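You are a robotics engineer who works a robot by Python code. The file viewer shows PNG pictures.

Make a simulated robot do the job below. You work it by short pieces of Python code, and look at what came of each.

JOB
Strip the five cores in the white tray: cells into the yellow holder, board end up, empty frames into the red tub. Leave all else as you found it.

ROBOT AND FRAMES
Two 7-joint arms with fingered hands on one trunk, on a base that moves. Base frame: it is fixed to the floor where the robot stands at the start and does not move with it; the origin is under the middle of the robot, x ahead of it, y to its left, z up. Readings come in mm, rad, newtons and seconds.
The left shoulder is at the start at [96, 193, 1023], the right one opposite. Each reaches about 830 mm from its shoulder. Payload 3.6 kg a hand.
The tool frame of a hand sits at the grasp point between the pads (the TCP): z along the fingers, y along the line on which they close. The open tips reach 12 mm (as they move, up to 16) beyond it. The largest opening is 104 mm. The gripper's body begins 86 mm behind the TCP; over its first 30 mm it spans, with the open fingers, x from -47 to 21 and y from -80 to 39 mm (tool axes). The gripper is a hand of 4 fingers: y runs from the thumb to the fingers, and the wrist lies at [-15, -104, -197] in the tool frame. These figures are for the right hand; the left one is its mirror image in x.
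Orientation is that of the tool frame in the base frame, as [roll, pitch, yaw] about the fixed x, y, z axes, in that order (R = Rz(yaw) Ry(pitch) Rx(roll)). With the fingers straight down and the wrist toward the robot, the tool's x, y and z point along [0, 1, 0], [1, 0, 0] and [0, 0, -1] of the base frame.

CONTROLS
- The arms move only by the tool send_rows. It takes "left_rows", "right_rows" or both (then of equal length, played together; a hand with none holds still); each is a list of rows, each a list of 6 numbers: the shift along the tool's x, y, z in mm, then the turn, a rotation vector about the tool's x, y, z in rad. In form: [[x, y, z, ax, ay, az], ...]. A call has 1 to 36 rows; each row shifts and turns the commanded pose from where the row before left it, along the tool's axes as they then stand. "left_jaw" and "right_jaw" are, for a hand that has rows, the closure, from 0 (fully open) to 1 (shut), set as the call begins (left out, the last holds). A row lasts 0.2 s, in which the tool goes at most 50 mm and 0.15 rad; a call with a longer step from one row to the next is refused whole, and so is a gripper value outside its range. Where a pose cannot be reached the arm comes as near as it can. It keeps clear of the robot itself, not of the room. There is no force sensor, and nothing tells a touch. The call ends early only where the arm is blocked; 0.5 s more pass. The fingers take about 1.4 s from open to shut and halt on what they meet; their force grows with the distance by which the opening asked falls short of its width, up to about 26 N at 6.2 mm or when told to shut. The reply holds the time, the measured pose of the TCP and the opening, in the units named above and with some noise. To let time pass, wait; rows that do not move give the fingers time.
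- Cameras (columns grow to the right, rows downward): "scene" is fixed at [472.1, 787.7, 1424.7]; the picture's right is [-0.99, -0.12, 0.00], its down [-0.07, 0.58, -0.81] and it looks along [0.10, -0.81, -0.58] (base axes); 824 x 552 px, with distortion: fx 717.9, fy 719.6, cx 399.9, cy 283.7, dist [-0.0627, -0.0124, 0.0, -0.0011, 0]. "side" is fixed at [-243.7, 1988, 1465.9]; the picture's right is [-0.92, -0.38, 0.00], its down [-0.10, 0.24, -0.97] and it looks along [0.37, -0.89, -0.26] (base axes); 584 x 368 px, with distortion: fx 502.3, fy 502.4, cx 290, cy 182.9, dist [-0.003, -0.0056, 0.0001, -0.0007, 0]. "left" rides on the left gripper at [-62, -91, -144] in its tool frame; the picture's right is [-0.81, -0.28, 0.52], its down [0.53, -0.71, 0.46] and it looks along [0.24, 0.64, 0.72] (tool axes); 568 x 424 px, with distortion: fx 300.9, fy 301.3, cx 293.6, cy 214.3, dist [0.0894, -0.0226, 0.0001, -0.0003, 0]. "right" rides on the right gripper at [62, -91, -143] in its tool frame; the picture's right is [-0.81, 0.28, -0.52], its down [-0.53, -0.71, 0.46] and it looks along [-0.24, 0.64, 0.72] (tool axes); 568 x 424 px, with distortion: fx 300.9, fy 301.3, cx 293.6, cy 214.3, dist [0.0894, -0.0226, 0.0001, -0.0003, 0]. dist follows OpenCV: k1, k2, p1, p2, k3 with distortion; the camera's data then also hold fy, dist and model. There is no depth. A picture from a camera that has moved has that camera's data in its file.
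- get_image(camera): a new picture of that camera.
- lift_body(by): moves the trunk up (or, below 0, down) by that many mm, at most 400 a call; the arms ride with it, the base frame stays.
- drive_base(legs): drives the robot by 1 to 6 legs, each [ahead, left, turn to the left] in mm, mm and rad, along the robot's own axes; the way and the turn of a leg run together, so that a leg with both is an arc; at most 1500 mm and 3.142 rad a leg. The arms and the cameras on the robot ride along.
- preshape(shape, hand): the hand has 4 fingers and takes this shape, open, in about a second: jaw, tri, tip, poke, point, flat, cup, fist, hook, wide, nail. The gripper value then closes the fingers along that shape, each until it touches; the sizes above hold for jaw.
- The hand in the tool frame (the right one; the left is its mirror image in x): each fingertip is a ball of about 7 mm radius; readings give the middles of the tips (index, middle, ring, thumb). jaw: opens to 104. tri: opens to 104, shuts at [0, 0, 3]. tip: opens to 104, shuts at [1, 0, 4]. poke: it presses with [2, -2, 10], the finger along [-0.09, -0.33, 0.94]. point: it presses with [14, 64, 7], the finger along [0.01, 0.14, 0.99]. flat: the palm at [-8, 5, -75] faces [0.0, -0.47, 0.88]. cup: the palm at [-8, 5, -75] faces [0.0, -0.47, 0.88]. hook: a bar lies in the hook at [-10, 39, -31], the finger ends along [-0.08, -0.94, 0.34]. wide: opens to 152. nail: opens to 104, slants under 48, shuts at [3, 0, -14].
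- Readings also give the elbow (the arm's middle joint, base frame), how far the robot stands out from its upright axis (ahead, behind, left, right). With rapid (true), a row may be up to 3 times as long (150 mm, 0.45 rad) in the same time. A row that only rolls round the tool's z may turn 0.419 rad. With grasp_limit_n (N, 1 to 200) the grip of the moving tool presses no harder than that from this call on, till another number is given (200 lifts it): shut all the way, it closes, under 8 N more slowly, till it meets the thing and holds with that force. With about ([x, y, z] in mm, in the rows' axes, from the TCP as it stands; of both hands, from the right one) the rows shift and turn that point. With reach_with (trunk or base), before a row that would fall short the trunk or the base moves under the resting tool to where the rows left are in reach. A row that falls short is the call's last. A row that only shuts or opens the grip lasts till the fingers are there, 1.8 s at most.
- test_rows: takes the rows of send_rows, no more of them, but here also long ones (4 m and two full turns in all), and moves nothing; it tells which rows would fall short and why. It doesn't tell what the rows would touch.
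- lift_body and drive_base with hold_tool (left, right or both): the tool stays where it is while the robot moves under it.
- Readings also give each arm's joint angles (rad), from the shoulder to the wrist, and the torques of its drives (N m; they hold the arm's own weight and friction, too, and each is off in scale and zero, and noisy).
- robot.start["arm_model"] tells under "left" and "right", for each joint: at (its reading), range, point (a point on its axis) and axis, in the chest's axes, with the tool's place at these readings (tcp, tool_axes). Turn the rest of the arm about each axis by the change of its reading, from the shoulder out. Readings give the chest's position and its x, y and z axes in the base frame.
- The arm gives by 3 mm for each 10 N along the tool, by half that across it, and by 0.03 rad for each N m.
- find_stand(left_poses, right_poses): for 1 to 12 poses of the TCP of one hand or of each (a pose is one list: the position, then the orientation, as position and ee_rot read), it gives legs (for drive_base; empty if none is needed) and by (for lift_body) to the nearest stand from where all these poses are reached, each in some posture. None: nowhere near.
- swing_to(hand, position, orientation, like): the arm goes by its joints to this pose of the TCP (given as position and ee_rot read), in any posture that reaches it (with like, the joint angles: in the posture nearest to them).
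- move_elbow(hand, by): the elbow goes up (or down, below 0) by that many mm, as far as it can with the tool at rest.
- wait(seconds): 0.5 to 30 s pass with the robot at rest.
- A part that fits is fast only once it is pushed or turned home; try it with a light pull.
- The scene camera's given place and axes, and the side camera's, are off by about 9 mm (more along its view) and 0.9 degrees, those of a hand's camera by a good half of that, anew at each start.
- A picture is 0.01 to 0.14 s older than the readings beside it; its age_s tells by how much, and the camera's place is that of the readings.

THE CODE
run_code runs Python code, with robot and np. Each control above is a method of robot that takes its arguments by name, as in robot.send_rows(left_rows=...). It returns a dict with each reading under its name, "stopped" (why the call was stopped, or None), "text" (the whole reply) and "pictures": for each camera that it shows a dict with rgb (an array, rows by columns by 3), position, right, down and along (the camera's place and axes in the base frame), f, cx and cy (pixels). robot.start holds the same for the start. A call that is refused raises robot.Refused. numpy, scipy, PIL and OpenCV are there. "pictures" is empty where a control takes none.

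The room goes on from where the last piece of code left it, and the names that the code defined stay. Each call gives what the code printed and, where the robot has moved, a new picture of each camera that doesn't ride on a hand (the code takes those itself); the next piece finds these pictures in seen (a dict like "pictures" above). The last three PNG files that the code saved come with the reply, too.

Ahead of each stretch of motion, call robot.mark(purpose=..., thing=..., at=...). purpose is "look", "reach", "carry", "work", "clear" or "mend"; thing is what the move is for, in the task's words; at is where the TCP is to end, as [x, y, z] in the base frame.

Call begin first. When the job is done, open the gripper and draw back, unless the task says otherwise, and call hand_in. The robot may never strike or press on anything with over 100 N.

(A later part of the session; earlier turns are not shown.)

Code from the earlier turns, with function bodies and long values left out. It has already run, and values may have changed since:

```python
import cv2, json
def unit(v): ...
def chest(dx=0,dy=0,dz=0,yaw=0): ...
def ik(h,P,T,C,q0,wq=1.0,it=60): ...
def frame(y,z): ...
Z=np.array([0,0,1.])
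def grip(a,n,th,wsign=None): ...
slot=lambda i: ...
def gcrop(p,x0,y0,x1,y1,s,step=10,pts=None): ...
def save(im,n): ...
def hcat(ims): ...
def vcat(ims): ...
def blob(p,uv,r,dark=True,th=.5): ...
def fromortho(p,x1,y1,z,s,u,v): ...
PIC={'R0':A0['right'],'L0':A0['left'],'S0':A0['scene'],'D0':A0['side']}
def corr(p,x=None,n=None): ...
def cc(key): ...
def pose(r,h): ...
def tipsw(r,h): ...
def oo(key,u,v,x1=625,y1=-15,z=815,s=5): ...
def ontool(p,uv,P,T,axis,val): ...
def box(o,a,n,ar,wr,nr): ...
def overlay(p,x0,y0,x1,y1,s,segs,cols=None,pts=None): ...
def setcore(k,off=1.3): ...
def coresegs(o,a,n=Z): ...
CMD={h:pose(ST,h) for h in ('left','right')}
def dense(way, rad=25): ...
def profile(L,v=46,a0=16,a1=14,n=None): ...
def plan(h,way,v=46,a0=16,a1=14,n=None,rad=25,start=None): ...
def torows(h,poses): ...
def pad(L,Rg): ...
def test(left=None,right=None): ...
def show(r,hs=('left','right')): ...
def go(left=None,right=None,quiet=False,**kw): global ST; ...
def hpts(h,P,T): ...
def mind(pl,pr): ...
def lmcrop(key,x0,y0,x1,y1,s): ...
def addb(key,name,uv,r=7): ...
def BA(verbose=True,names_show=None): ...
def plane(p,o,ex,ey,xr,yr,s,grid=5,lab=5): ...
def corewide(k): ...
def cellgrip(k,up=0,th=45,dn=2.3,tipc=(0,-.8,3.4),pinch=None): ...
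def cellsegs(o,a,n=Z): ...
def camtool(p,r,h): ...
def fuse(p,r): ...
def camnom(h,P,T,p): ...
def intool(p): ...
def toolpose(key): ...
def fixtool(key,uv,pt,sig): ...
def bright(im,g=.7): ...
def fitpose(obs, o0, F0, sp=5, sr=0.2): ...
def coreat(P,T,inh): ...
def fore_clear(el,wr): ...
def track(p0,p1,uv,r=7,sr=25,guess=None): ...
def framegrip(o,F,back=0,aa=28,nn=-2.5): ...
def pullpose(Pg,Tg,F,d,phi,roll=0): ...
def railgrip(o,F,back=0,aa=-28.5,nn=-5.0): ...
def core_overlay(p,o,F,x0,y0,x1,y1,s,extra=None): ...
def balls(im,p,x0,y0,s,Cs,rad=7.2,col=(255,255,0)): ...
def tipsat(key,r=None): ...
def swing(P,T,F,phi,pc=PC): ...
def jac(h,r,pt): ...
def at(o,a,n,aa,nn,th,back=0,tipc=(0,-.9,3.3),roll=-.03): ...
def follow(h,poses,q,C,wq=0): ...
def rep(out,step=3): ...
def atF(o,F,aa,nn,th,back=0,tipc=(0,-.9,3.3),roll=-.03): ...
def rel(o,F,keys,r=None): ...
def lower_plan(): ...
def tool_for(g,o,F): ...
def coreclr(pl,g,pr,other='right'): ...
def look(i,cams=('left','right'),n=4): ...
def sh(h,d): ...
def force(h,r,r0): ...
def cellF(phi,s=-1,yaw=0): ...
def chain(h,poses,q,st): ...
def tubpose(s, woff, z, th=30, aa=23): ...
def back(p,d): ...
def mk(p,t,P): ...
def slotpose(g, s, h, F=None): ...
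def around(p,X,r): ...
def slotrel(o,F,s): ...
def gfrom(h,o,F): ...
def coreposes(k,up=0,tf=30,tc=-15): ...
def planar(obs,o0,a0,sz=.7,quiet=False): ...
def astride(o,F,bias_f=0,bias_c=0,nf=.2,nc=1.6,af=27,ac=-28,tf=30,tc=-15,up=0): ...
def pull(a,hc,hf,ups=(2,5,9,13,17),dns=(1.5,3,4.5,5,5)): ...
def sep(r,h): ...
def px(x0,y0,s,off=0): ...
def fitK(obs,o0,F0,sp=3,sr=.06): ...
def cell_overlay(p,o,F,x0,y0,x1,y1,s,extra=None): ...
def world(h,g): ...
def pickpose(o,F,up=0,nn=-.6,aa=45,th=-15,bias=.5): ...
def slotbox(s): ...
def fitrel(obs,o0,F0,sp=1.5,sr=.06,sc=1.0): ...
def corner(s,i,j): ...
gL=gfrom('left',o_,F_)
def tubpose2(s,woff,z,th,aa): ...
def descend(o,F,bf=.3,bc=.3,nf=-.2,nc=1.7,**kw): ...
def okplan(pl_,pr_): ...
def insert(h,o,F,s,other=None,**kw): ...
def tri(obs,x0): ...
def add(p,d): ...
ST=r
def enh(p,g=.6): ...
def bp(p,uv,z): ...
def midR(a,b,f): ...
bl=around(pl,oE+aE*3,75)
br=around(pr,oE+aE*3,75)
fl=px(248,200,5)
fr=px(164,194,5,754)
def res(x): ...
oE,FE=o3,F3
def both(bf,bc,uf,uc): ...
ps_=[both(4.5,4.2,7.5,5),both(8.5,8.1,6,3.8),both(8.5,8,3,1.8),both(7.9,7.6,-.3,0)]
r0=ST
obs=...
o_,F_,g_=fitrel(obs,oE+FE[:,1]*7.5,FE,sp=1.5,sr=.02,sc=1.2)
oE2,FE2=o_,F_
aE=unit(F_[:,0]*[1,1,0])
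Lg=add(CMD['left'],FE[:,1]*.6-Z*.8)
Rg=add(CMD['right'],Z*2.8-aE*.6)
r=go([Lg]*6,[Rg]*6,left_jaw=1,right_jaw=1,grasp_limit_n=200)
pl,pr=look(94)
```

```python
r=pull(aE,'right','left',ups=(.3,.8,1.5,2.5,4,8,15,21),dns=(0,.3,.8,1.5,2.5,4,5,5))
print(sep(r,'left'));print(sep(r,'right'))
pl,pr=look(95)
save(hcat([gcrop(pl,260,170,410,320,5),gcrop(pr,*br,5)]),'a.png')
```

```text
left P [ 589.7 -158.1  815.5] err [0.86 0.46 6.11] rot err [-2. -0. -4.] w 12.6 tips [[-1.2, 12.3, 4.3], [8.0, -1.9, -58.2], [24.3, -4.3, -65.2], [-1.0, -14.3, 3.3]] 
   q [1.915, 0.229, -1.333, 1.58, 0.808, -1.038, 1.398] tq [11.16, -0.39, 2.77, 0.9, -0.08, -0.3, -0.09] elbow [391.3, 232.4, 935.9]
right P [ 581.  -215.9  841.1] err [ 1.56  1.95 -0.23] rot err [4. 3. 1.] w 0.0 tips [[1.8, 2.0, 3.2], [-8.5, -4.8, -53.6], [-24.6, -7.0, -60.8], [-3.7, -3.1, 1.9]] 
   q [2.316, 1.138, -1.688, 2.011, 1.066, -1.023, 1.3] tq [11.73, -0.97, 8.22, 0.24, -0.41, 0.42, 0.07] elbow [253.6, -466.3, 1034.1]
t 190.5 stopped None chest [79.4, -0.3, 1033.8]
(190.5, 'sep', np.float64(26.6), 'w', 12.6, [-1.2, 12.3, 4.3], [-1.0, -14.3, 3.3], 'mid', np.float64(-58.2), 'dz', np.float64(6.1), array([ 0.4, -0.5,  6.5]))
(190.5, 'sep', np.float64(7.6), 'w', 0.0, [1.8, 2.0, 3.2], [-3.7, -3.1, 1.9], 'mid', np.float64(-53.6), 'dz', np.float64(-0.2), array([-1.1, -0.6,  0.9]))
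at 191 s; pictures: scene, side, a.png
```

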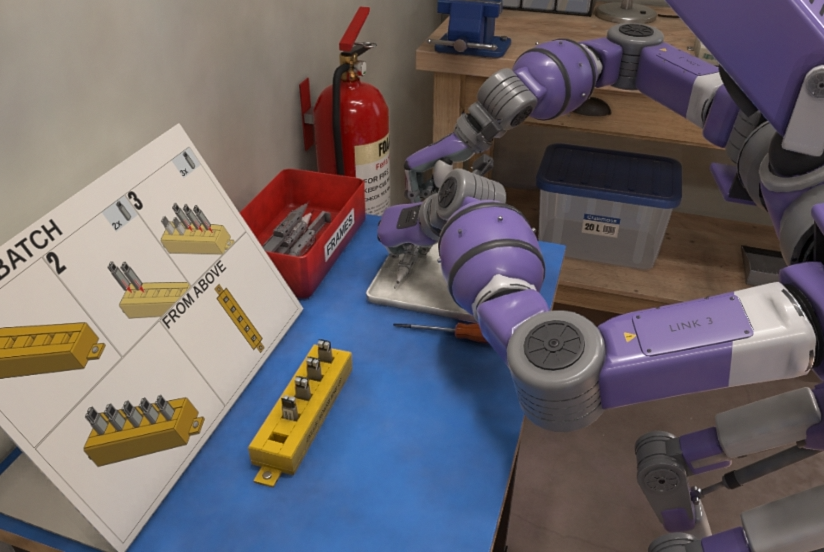

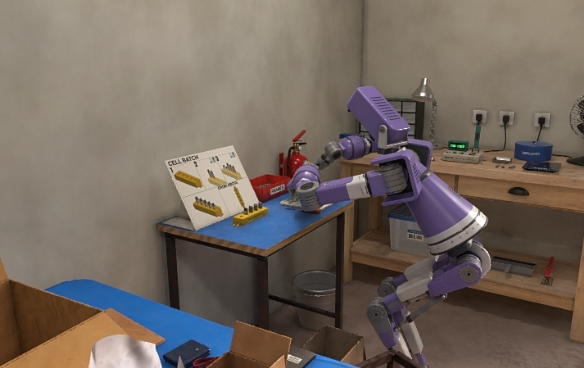

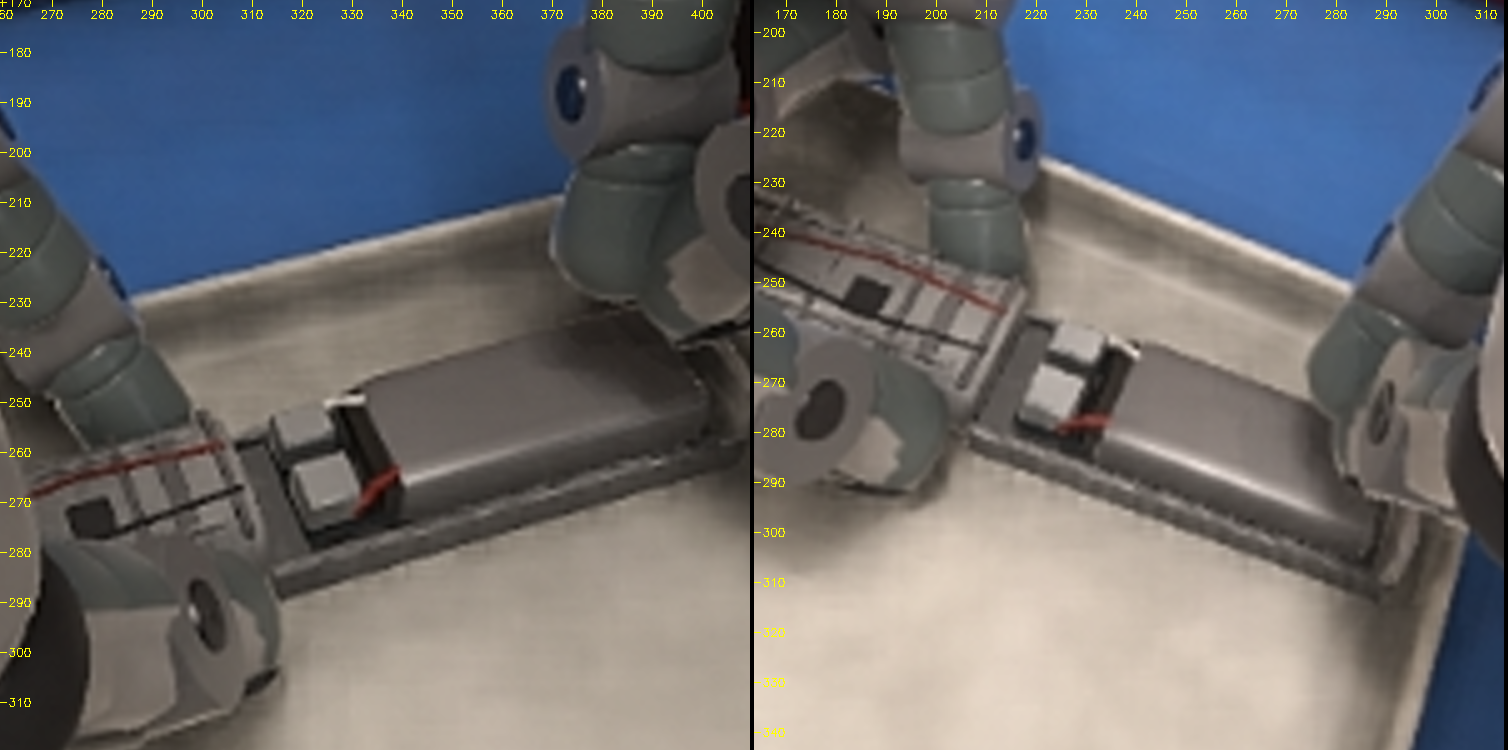

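```python
obs=[('L94','cf',fl(382,332)),('L94','cn',fl(363,277)),('L94','red',fl(455,326)),('L94','white',fl(422,254)),('L94','chip',fl(150,369)),
('R94','cf',fr(1088,327)),('R94','cn',fr(1114,274)),('R94','red',fr(1143,362)),('R94','white',fr(1176,291)),('R94','chip',fr(887,226))]
o_,F_,g_=fitrel(obs,oE2,FE2,sp=1.5,sr=.02,sc=1.2)
ims=[];ims2=[]
for i in (51,52,53,94):
    k='R%d'%i;rd=PIC[k]['rd'] if k in PIC else None
    if rd is None: continue
    print(k,rd['right_position'],rd['right_fingertips'],rd['left_position'])
    im=gcrop(cc(k),215,225,320,320,4,0);cv2.putText(im,k,(5,20),0,.7,(255,255,0),2);ims.append(im)
    k='L%d'%i
    if k in PIC: im=gcrop(cc(k),310,205,415,300,4,0);cv2.putText(im,k,(5,20),0,.7,(255,255,0),2);ims2.append(im)
save(hcat(ims),'a.png');save(hcat(ims2),'b.png')
```

```text
res [ 0.6  0.6 -0.6  0.7  0.3 -0.2 -0.4 -1.   0.1 -0.2 -0.3  0.6 -0.7  0.7  0.4  0.1  0.1 -0.5  0.6 -0.8] shifts [ 0.4  0.4  0.4  0.2 -0.2 -0.1] moved [-0.5  0.9 -0.6] [0.1 1.4 1.1]
left tips in thing [[24.7, -14.5, 1.0], [26.0, 12.1, 1.1]] true-cmd [ 0.  -0.4  6.6]
right tips in thing [[-26.3, -11.8, 2.0], [-28.2, 11.6, 2.6]] true-cmd [  1.4   2.7 -21.5]
R51 [466.1, -192.3, 817.2] [[1.4, 11.3, 3.9], [-8.7, -4.4, -51.2], [-24.9, -6.1, -59.2], [0.6, -13.3, 3.1]] [477.8, -138.0, 816.0]
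R52 [464.5, -193.1, 821.0] [[1.0, 11.1, 3.9], [-7.6, -3.8, -53.3], [-24.5, -6.0, -60.7], [0.6, -13.3, 3.2]] [478.9, -137.9, 816.1]
R53 [465.7, -191.6, 825.1] [[1.4, 10.6, 4.2], [-8.1, -3.0, -57.0], [-24.6, -5.1, -65.1], [1.8, -11.1, 3.2]] [479.6, -137.6, 819.1]
R94 [580.8, -213.5, 820.6] [[1.7, 9.6, 4.4], [-8.8, -2.9, -58.0], [-24.9, -4.4, -65.7], [-0.7, -13.7, 2.4]] [587.7, -157.6, 816.6]
at 191 s; pictures: a.png, b.png
```

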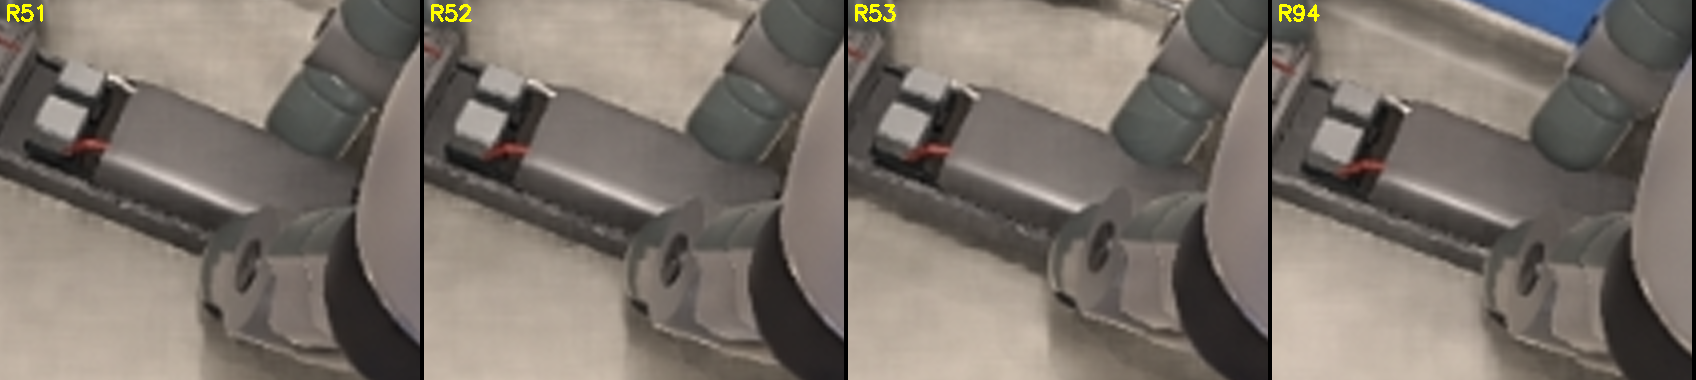

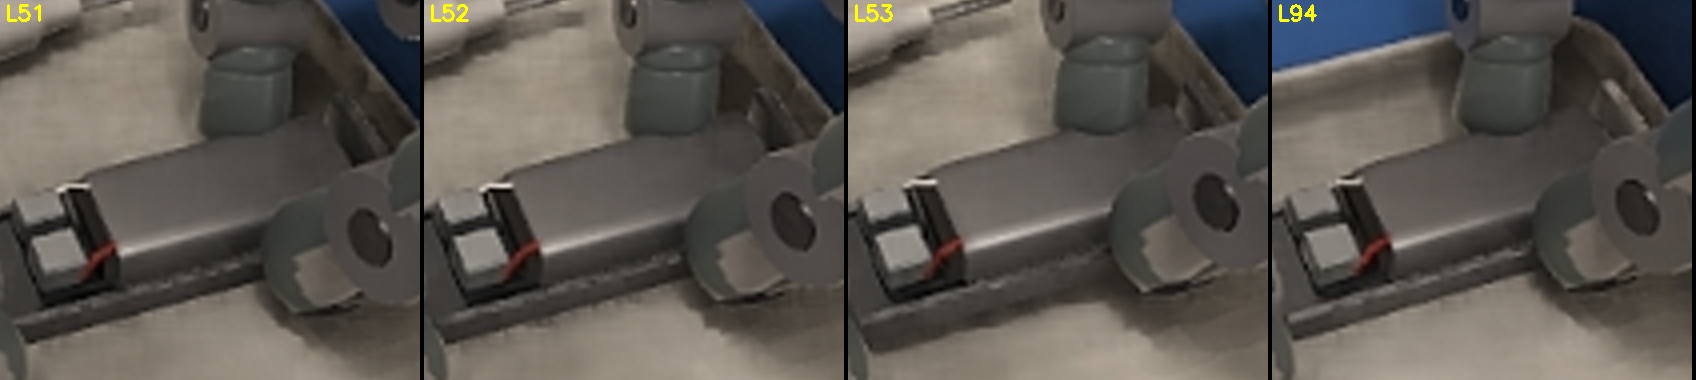

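```python
fl5=px(260,170,5)
obs=[('L95','cf',fl5(322,483)),('L95','cn',fl5(303,428)),('L95','red',fl5(395,476)),('L95','white',fl5(362,402)),('L95','chip',fl5(90,518)),
('R95','cf',fr(1054,391)),('R95','cn',fr(1077,342)),('R95','red',fr(1107,420)),('R95','white',fr(1139,353)),('R95','chip',fr(868,295))]
o5,F5,g_=fitrel(obs,o_,F_,sp=1.5,sr=.02,sc=1.2)
print(o_,F_[:,0],o5,F5[:,0])
print('last cmd',Rg[0],((Rg[0]+Rg[1]@[0,-1,3.5]-o5)@F5).round(1), 'axes',(F5.T@Rg[1]).round(2))
save(hcat([core_overlay(pl,o5,F5,260,170,410,320,5),core_overlay(pr,o5,F5,*br,5)]),'b.png')
for k in ('R52','R53'):
    P,T=toolpose(k);print(k,T.round(3))
print(toolpose('R94')[1].round(3))
```

```text
res [ 0.6  0.4 -0.6  0.4  0.4 -0.3 -0.4 -0.6 -0.   0.  -0.2  0.2 -0.2 -0.  -0.1  0.4 -0.3 -0.3  0.8 -0.4] shifts [ 0.2  0.4  0.5 -0.   0.  -0.7] moved [-0.7  0.2  0.4] [0.3 0.2 0.1]
left tips in thing [[24.6, -14.7, 0.7], [26.0, 11.9, 0.7]] true-cmd [-0.  -1.2  6.6]
right tips in thing [[-29.3, -2.9, 22.8], [-34.7, 2.4, 22.2]] true-cmd [-0.2  0.  -1.1]
[ 582.82 -186.58  813.22] [ 0.14  0.99 -0.04] [ 582.57 -187.27  813.61] [ 0.14  0.99 -0.04]
last cmd [ 579.84 -215.37  820.48] [-27.4  -0.3   2.3] axes [[ 0.95 -0.04  0.3 ]
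 [-0.03 -1.   -0.04]
 [ 0.3   0.03 -0.95]]
R52 [[ 0.22  0.97  0.08]
 [ 0.94 -0.23  0.24]
 [ 0.26  0.02 -0.97]]
R53 [[ 0.22  0.97  0.08]
 [ 0.94 -0.23  0.24]
 [ 0.26  0.02 -0.97]]
[[ 0.17  0.98  0.07]
 [ 0.95 -0.18  0.25]
 [ 0.26  0.03 -0.96]]
at 191 s; pictures: b.png
```

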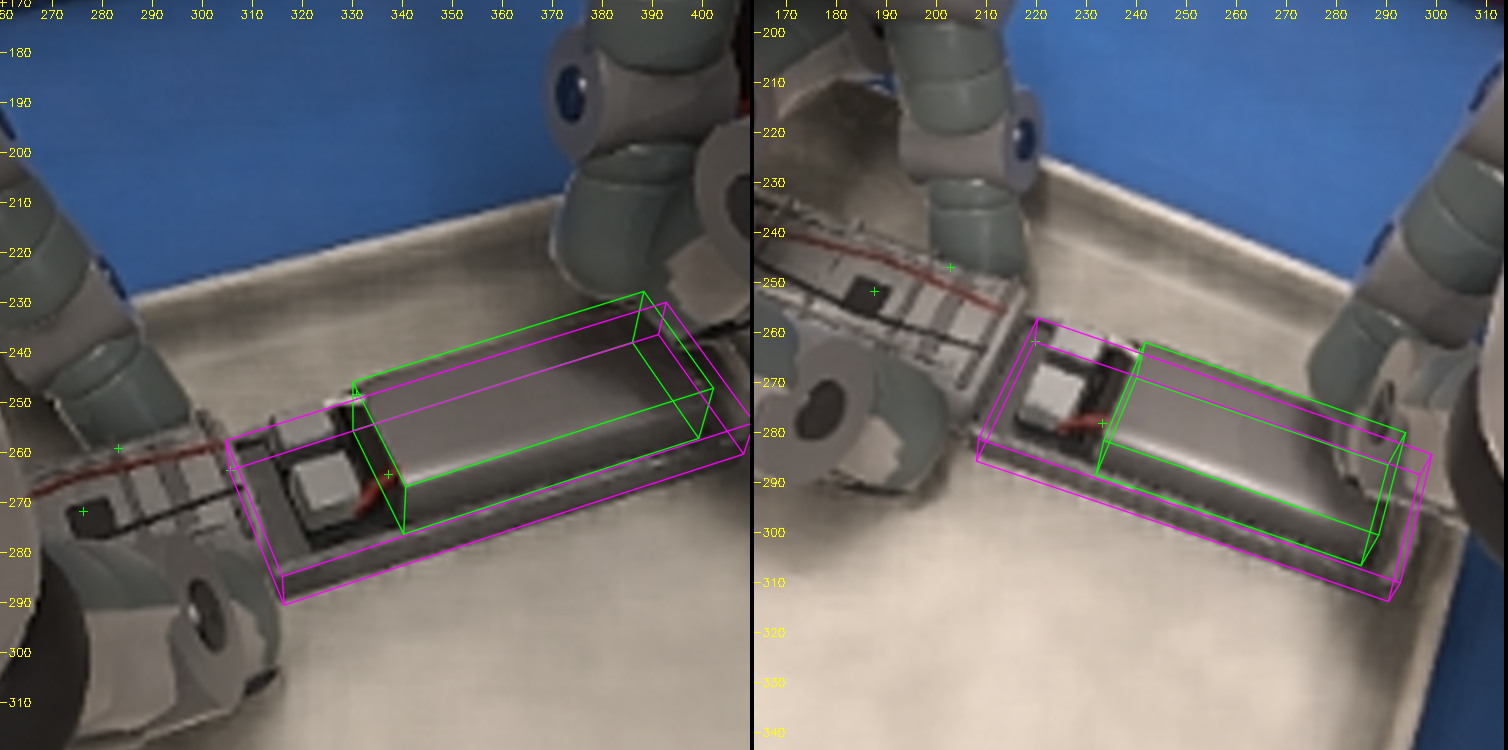

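```python
Rg2=add(Rg,-Z*2.4+FE[:,1]*.7-aE*.5)
mk('mend','cell of the fifth core',Rg2[0])
c=CMD['right']
r=go(None,[c,add(Rg2,[0,0,20]),add(Rg2,[0,0,15]),add(Rg2,[0,0,7]),add(Rg2,[0,0,2]),Rg2],right_jaw=.82)
print(sep(r,'right'))
pl,pr=look(96)
ims=[];ims2=[]
for i in (93,96):
    k='R%d'%i;im=gcrop(cc(k),215,225,320,320,7,10);ims.append(im)
    k='L%d'%i;im=gcrop(cc(k),310,205,415,300,7,10);ims2.append(im)
save(hcat(ims),'a.png');save(hcat(ims2),'b.png')
```

```text
right P [ 579.1 -215.1  817.5] err [ 0.03  0.65 -0.58] rot err [4. 1. 1.] w 18.7 tips [[0.0, 17.1, 3.8], [-7.7, -3.2, -46.6], [-25.5, -5.8, -55.9], [-0.5, -18.1, 2.3]] 
   q [2.264, 1.131, -1.698, 2.012, 1.0, -0.991, 1.337] tq [11.68, -0.5, 8.07, 0.63, -0.48, 0.43, 0.12] elbow [256.7, -463.5, 1024.7]
t 192.6 stopped None chest [79.4, -0.4, 1033.8]
(192.6, 'sep', np.float64(35.2), 'w', 18.7, [0.0, 17.1, 3.8], [-0.5, -18.1, 2.3], 'mid', np.float64(-46.6), 'dz', np.float64(-0.6), array([0.9, 0.1, 0.2]))
at 193 s; pictures: scene, side, a.png, b.png
```

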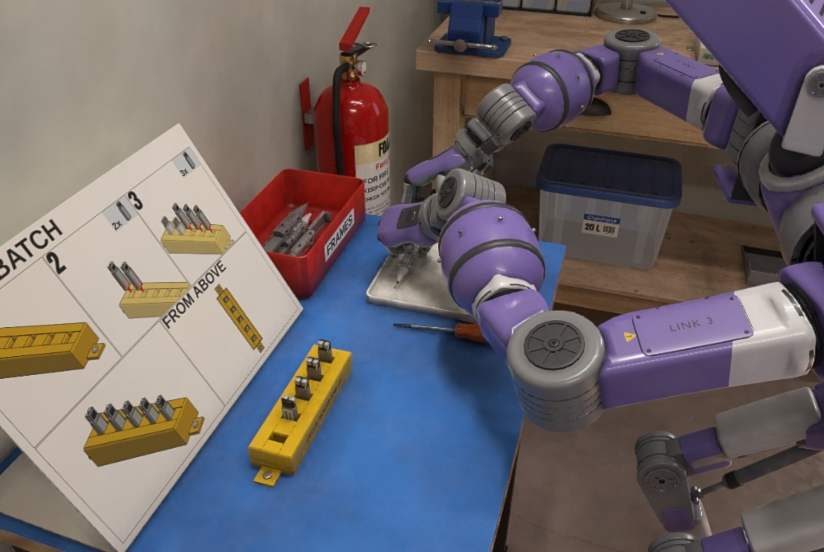

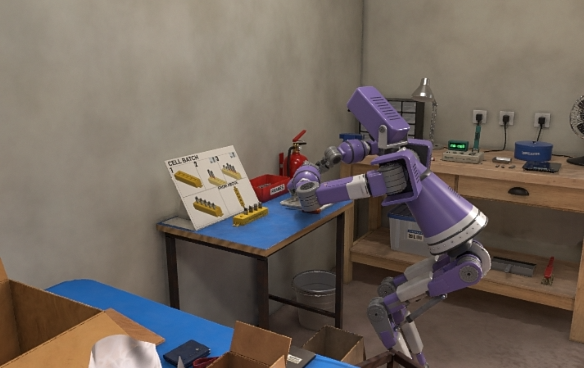

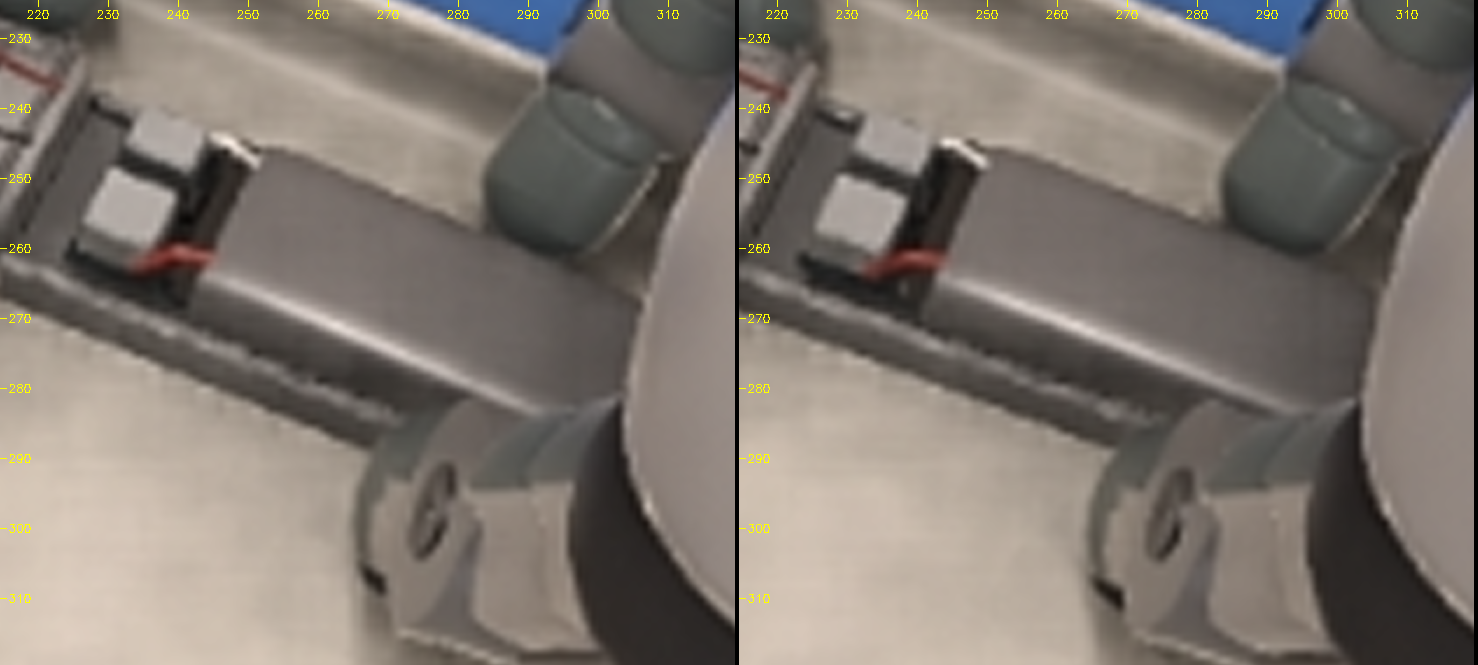

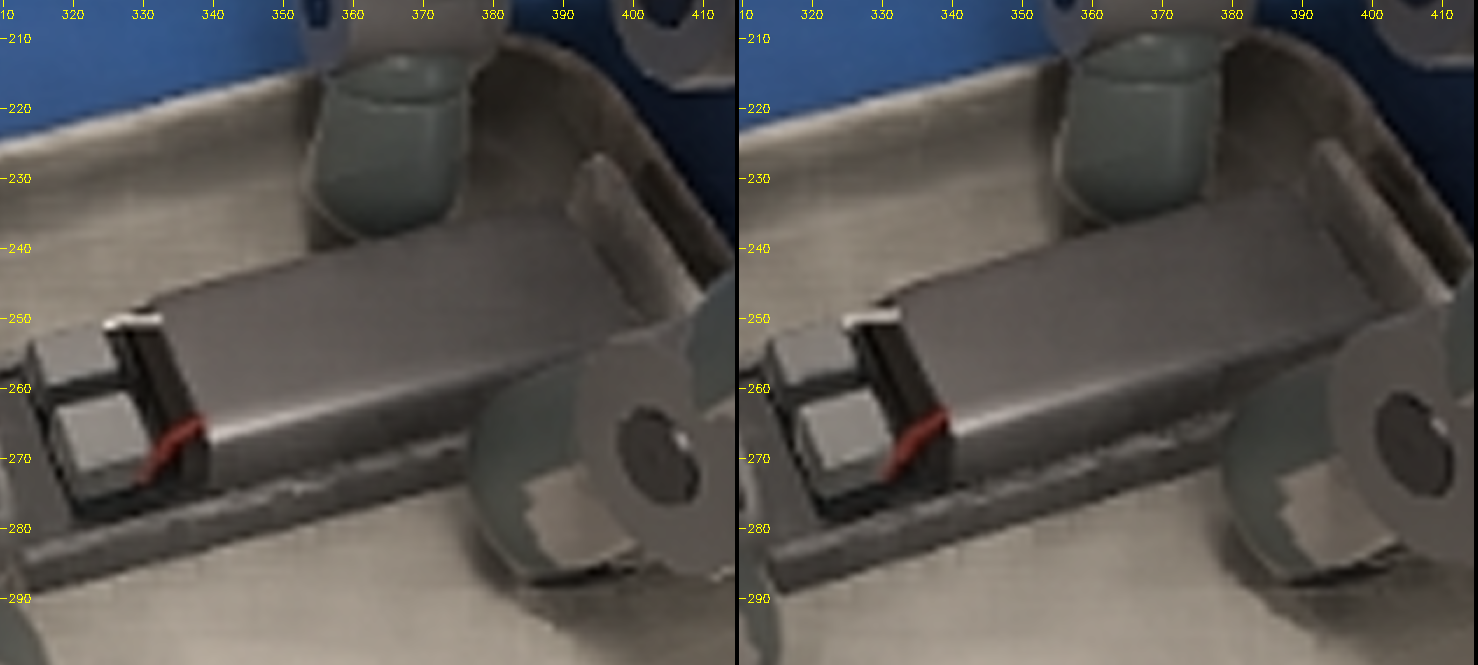

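```python
Rg3=add(Rg2,Z*.5);r49=ST
r=go(None,[Rg3]*7,right_jaw=1,grasp_limit_n=200)
print(sep(r,'right'));print(sep(r,'left'))
pl,pr=look(97)
ims=[];ims2=[]
for i in (51,52,94,97):
    k='R%d'%i;im=gcrop(cc(k),215,225,320,320,4,0);cv2.putText(im,k,(5,20),0,.7,(255,255,0),2);ims.append(im)
    k='L%d'%i;im=gcrop(cc(k),310,205,415,300,4,0);cv2.putText(im,k,(5,20),0,.7,(255,255,0),2);ims2.append(im)
save(np.vstack([hcat(ims),hcat(ims2)]),'a.png')
```

```text
right P [ 579.6 -215.5  817.5] err [ 0.53  0.25 -1.08] rot err [4. 3. 1.] w 10.6 tips [[2.0, 13.0, 4.0], [-7.8, -2.8, -58.0], [-25.1, -5.5, -64.9], [0.0, -12.6, 3.6]] 
   q [2.264, 1.131, -1.698, 2.011, 1.002, -0.99, 1.335] tq [12.66, -0.27, 8.85, -0.16, -0.71, 0.31, 0.07] elbow [256.7, -463.5, 1024.7]
t 194.6 stopped None chest [79.4, -0.4, 1033.8]
(194.6, 'sep', np.float64(25.7), 'w', 10.6, [2.0, 13.0, 4.0], [0.0, -12.6, 3.6], 'mid', np.float64(-58.0), 'dz', np.float64(-1.1), array([-1.7,  0.8, -1.2]))
(194.6, 'sep', np.float64(26.6), 'w', 12.6, [-1.2, 12.3, 4.3], [-1.0, -14.3, 3.3], 'mid', np.float64(-58.2), 'dz', np.float64(6.2), array([ 2.2, -1.9,  0.1]))
at 195 s; pictures: scene, side, a.png
```

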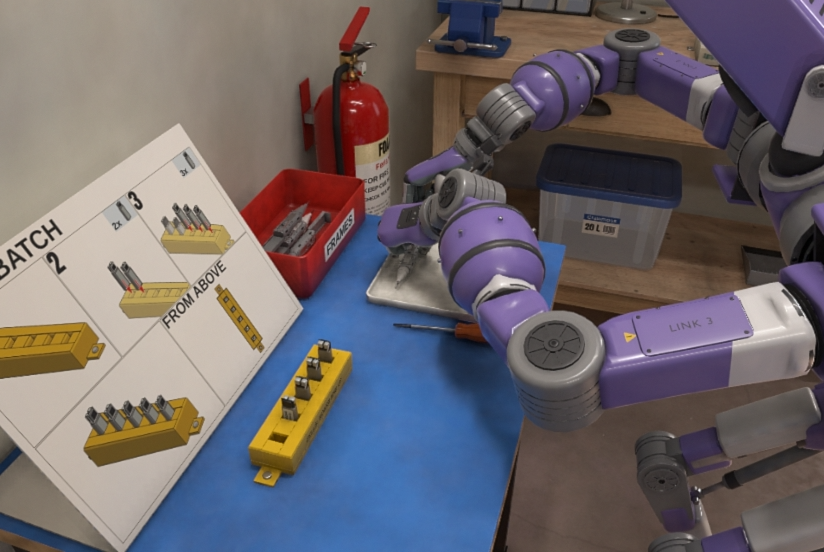

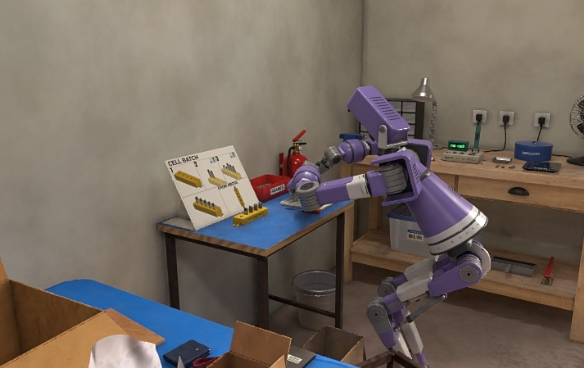

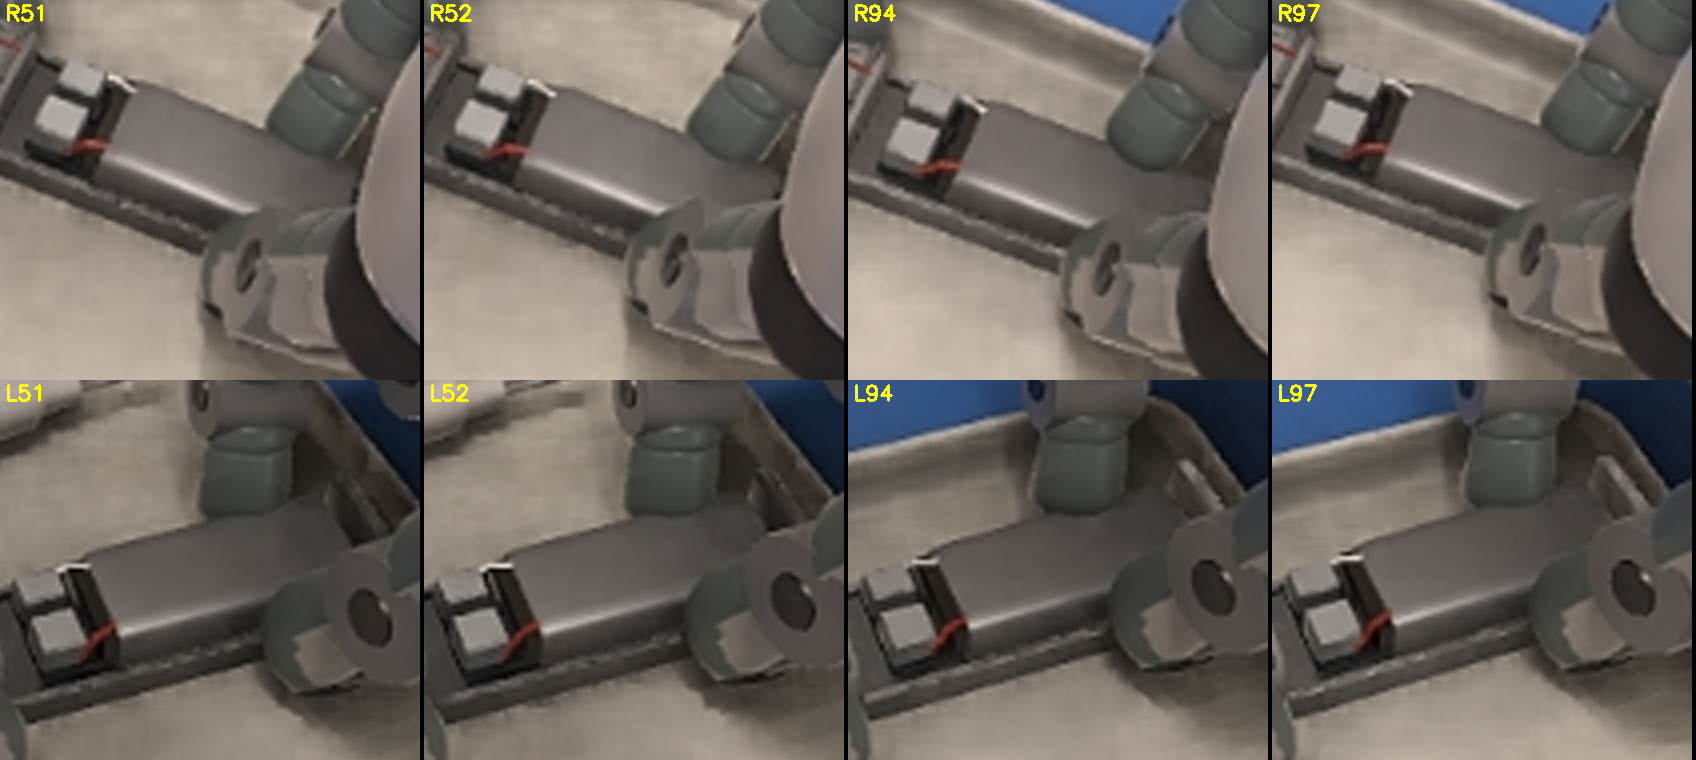

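```python
mk('work','cell of the fifth core',CMD['right'][0]+[0,0,22])
r=pull(aE,'right','left',ups=(.5,1.2,2.2,3.5,5,6.5,8,10),dns=(0,.2,.5,.8,1.2,1.6,2,2))
print(sep(r,'right'));print(sep(r,'left'))
pl,pr=look(98)
save(hcat([gcrop(pl,260,170,410,320,5),gcrop(pr,*br,5)]),'a.png')
```

```text
left P [ 587.8 -158.6  817.4] err [-0.99  0.26  9.99] rot err [-10.  -8.  -4.] w 12.7 tips [[-1.2, 12.3, 4.3], [8.0, -1.9, -58.2], [24.3, -4.3, -65.2], [-1.0, -14.3, 3.3]] 
   q [1.913, 0.229, -1.33, 1.587, 0.798, -1.035, 1.403] tq [8.24, 0.88, -0.33, -0.31, 0.29, -1.47, -0.3] elbow [391.3, 232.4, 935.9]
right P [ 577.6 -215.   824.3] err [-1.28  1.92 -4.21] rot err [ 4.  3. -0.] w 10.3 tips [[2.0, 13.0, 4.0], [-7.9, -2.0, -58.9], [-24.8, -4.8, -66.6], [0.0, -12.6, 3.6]] 
   q [2.272, 1.136, -1.688, 2.014, 1.019, -1.004, 1.325] tq [16.83, 0.5, 12.32, 0.09, -1.07, 0.8, 0.14] elbow [253.9, -463.7, 1027.6]
t 196.6 stopped None chest [79.6, -0.3, 1033.8]
(196.6, 'sep', np.float64(25.7), 'w', 10.3, [2.0, 13.0, 4.0], [0.0, -12.6, 3.6], 'mid', np.float64(-58.9), 'dz', np.float64(-4.2), array([  1.4,   2.3, -11.1]))
(196.6, 'sep', np.float64(26.6), 'w', 12.7, [-1.2, 12.3, 4.3], [-1.0, -14.3, 3.3], 'mid', np.float64(-58.2), 'dz', np.float64(10.0), array([ 0.8, -1.8,  6.2]))
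at 197 s; pictures: scene, side, a.png
```

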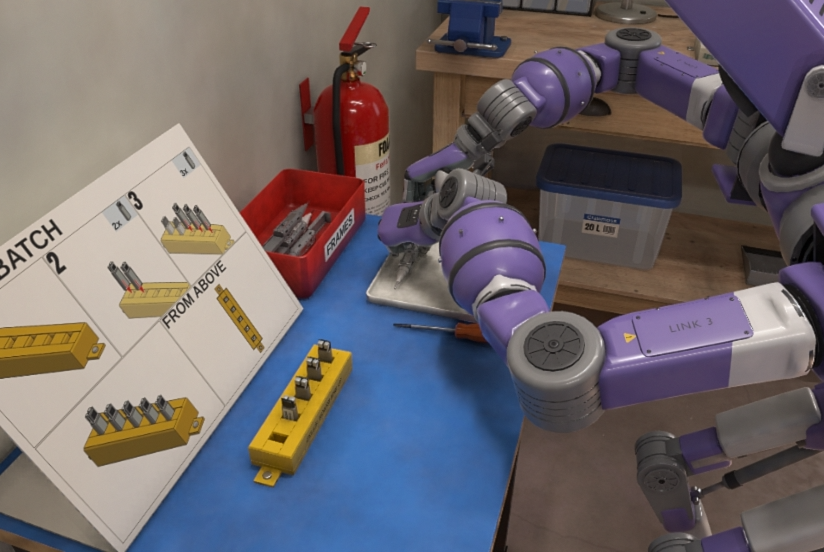

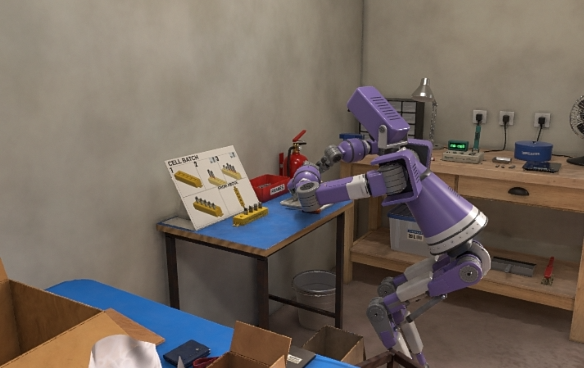

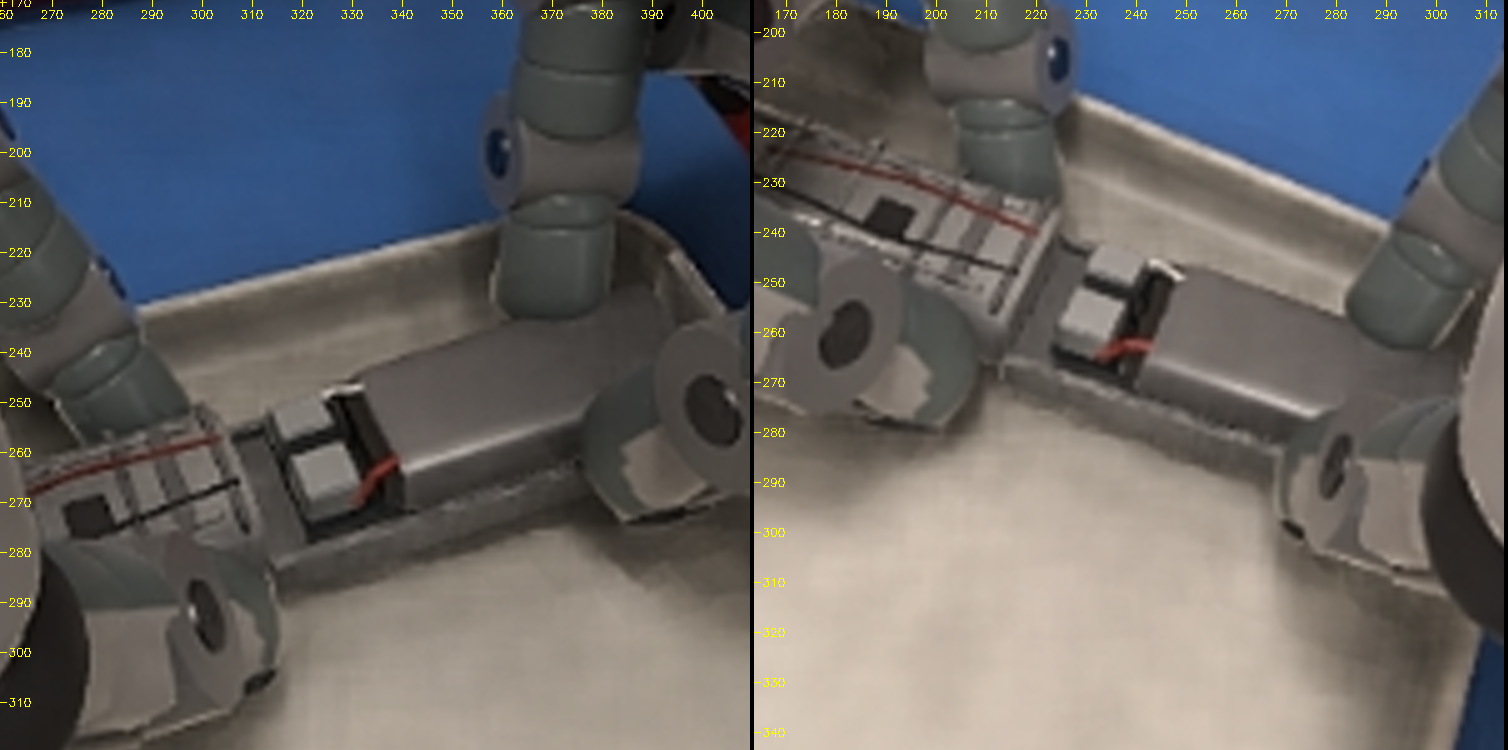

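```python
r=pull(aE,'right','left',ups=(1.5,3,4.5,6,8,10),dns=(.3,.7,1,1.3,1.5,1.5))
print(sep(r,'right'));print(sep(r,'left'))
pl,pr=look(99)
save(hcat([gcrop(pl,260,170,410,320,5),gcrop(pr,*br,5)]),'a.png')
```

```text
left P [ 588.7 -159.7  814.8] err [-0.05 -0.62  8.87] rot err [-4. -5. -5.] w 12.7 tips [[-0.4, 13.4, 3.9], [8.0, -1.9, -58.2], [24.3, -4.3, -65.2], [-2.2, -14.8, 3.5]] 
   q [1.911, 0.227, -1.332, 1.581, 0.801, -1.037, 1.4] tq [8.3, -0.45, -0.25, 0.16, 0.32, -1.09, -0.25] elbow [396.5, 231.2, 938.2]
right P [ 578.8 -216.6  839.3] err [0.11 1.5  0.86] rot err [4. 2. 0.] w 10.2 tips [[2.0, 13.0, 4.0], [-7.9, -2.0, -58.9], [-24.8, -4.8, -66.6], [0.0, -12.6, 3.6]] 
   q [2.328, 1.14, -1.709, 2.012, 1.061, -1.014, 1.307] tq [11.76, -0.89, 8.23, -0.01, -0.34, 0.49, 0.04] elbow [254.7, -464.8, 1035.1]
t 198.2 stopped None chest [79.0, -0.1, 1033.3]
(198.2, 'sep', np.float64(25.7), 'w', 10.2, [2.0, 13.0, 4.0], [0.0, -12.6, 3.6], 'mid', np.float64(-58.9), 'dz', np.float64(0.9), array([-2.5, -0.5,  0.8]))
(198.2, 'sep', np.float64(28.3), 'w', 12.7, [-0.4, 13.4, 3.9], [-2.2, -14.8, 3.5], 'mid', np.float64(-58.2), 'dz', np.float64(8.9), array([0.5, 0.8, 6.3]))
at 198 s; pictures: scene, side, a.png
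```

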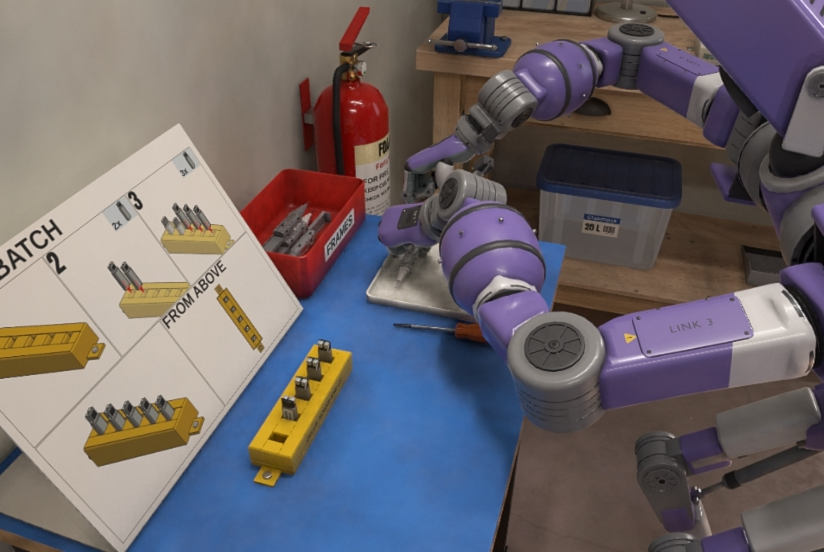

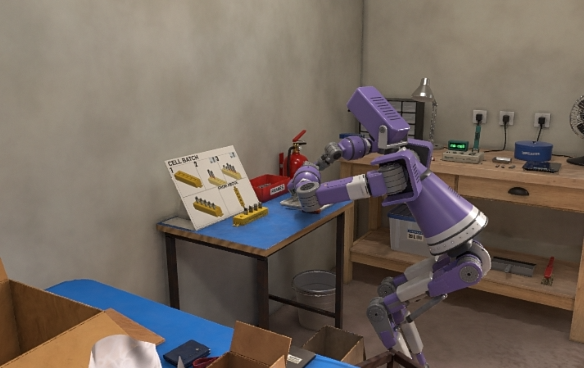

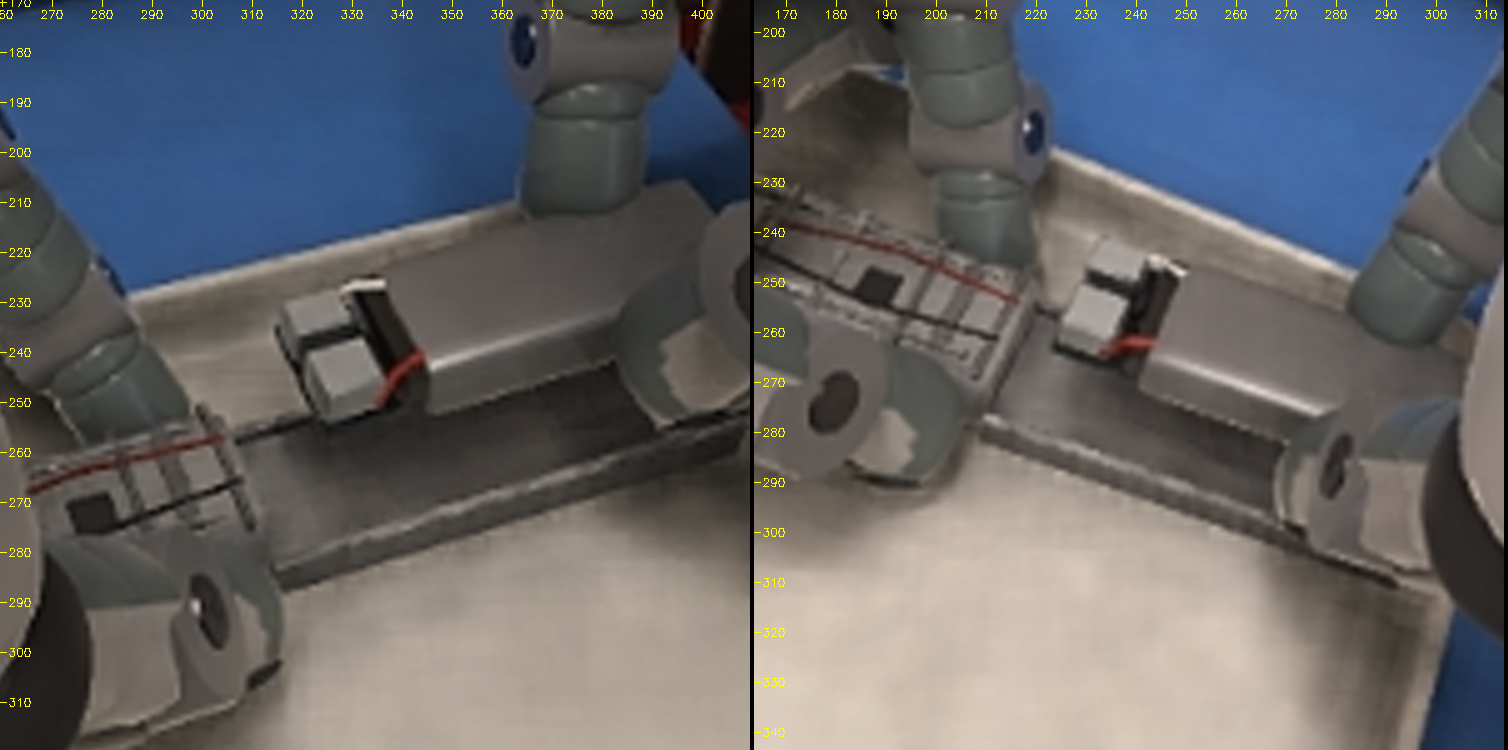

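```python
obs=[('L99','cf',fl5(344,366)),('L99','cn',fl5(314,310)),('L99','red',fl5(421,357)),('L99','white',fl5(382,285)),('L99','tm',fl5(686,181)),
('R99','cf',fr(1095,311)),('R99','cn',fr(1118,256)),('R99','red',fr(1154,343)),('R99','white',fr(1184,272))]
o0=tipsat('R99')[[0,3]].mean(0)+F5@[27.5,0,-2]
oc,Fc,g_=fitrel(obs,o0,F5);gE=g_['right']
save(hcat([cell_overlay(pl,oc,Fc,260,170,410,320,5),cell_overlay(pr,oc,Fc,*br,5)]),'a.png')
for k in ('L55','L56','L57'):
    if k in PIC: rd=PIC[k]['rd'];print(k,rd['clock'],rd['left_position'],rd['right_position'],rd['left_fingertips'],rd['left_gripper_width'])
print('gL',gL[0].round(1),gL[1].round(2))
oH=np.array([580.,-140,876]);FH2=cellF(28,1);RH=tool_for(gE,oH,FH2);Lh=atF(oH,FH2,-6,.4,70,tipc=(0,-1.2,3.6))
c=CMD['left'];u0=(np.array([c[0][0],c[0][1],ST['left_position'][2]+.2]),c[1])
pl_=[u0]*3+plan('left',[back(add(u0,[0,0,10]),20),back(Lh,52),back(Lh,27)],start=u0)
c=CMD['right']
pr_=[c]*3+plan('right',[add(c,[0,0,15]),RH],n=len(pl_)-3)
print(len(pl_),okplan(pl_,pr_),mind(pl_,pr_))
print(np.array([p[0] for p in pl_]).round().tolist());print(np.array([p[0] for p in pr_]).round().tolist())
def cellclr(pc,g,po,other):
    d=pad(pc,po);out=[]
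    for a,b in zip(d['left'],d['right']):
        o=a[0]+a[1]@g[0];F=a[1]@g[1];S=o+np.outer(np.linspace(-33,8,12),F[:,0])
        B,rb=hpts(other,*b);out.append((np.linalg.norm(S[:,None]-B[None],axis=2)-rb[None]-8).min())
    return np.round(out)
print(cellclr(pr_,gE,pl_,'left'))
```

```text
res [-0.1  0.2  0.3  0.4  0.1 -0.1 -0.4 -0.8  0.1  0.2  0.  -0.2  0.1  0.6 -0.1 -0.  -0.  -0.3] shifts [ 0.6 -0.   0.5 -0.5  0.2 -0.4] moved [-0.5  0.2 -0.3] [ 0.3 -1.6  0.2]
left tips in thing [[27.3, -15.5, -19.5], [26.7, 12.7, -19.5]] true-cmd [ 0.4 -0.2  9.3]
right tips in thing [[-26.4, -12.4, 3.2], [-27.2, 13.2, 2.0]] true-cmd [0.  1.4 0.7]
L55 104.7 [524.1, -108.1, 896.7] [519.2, -150.8, 865.2] [[-1.5, 20.7, 4.1], [8.2, -3.4, -47.8], [25.1, -6.3, -55.2], [-0.4, -21.8, 3.2]] 26.5
L56 105.5 [525.2, -125.9, 871.9] [519.2, -151.0, 864.9] [[-1.5, 20.7, 4.1], [8.2, -3.4, -47.8], [25.1, -6.3, -55.2], [-0.4, -21.8, 3.2]] 26.5
L57 106.6 [524.1, -126.0, 870.4] [519.1, -150.9, 865.0] [[-0.1, 11.7, 4.1], [7.5, -4.1, -49.3], [25.5, -7.7, -55.8], [0.6, -14.2, 3.2]] 8.3
gL [ 2.1  2.6 -0.3] [[ 0.38  0.01 -0.93]
 [ 0.07 -1.    0.02]
 [-0.92 -0.07 -0.38]]
[('left', np.float64(0.0), np.float64(0.63), 137), ('right', np.float64(0.0), np.float64(0.44), 202)]
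8 True [13. 13. 13. 20. 36. 48. 47. 26. 22.]
[[589.0, -159.0, 815.0], [589.0, -159.0, 815.0], [589.0, -159.0, 815.0], [589.0, -154.0, 829.0], [589.0, -141.0, 857.0], [587.0, -122.0, 891.0], [584.0, -116.0, 906.0], [583.0, -125.0, 896.0]]
[[579.0, -218.0, 838.0], [579.0, -218.0, 838.0], [579.0, -218.0, 838.0], [578.0, -216.0, 853.0], [578.0, -206.0, 857.0], [576.0, -193.0, 861.0], [575.0, -180.0, 864.0], [575.0, -172.0, 867.0], [574.0, -168.0, 868.0]]
[ 6.  6.  6.  9.  6. 21. 21. -1. -5.]
at 198 s; pictures: a.png
```

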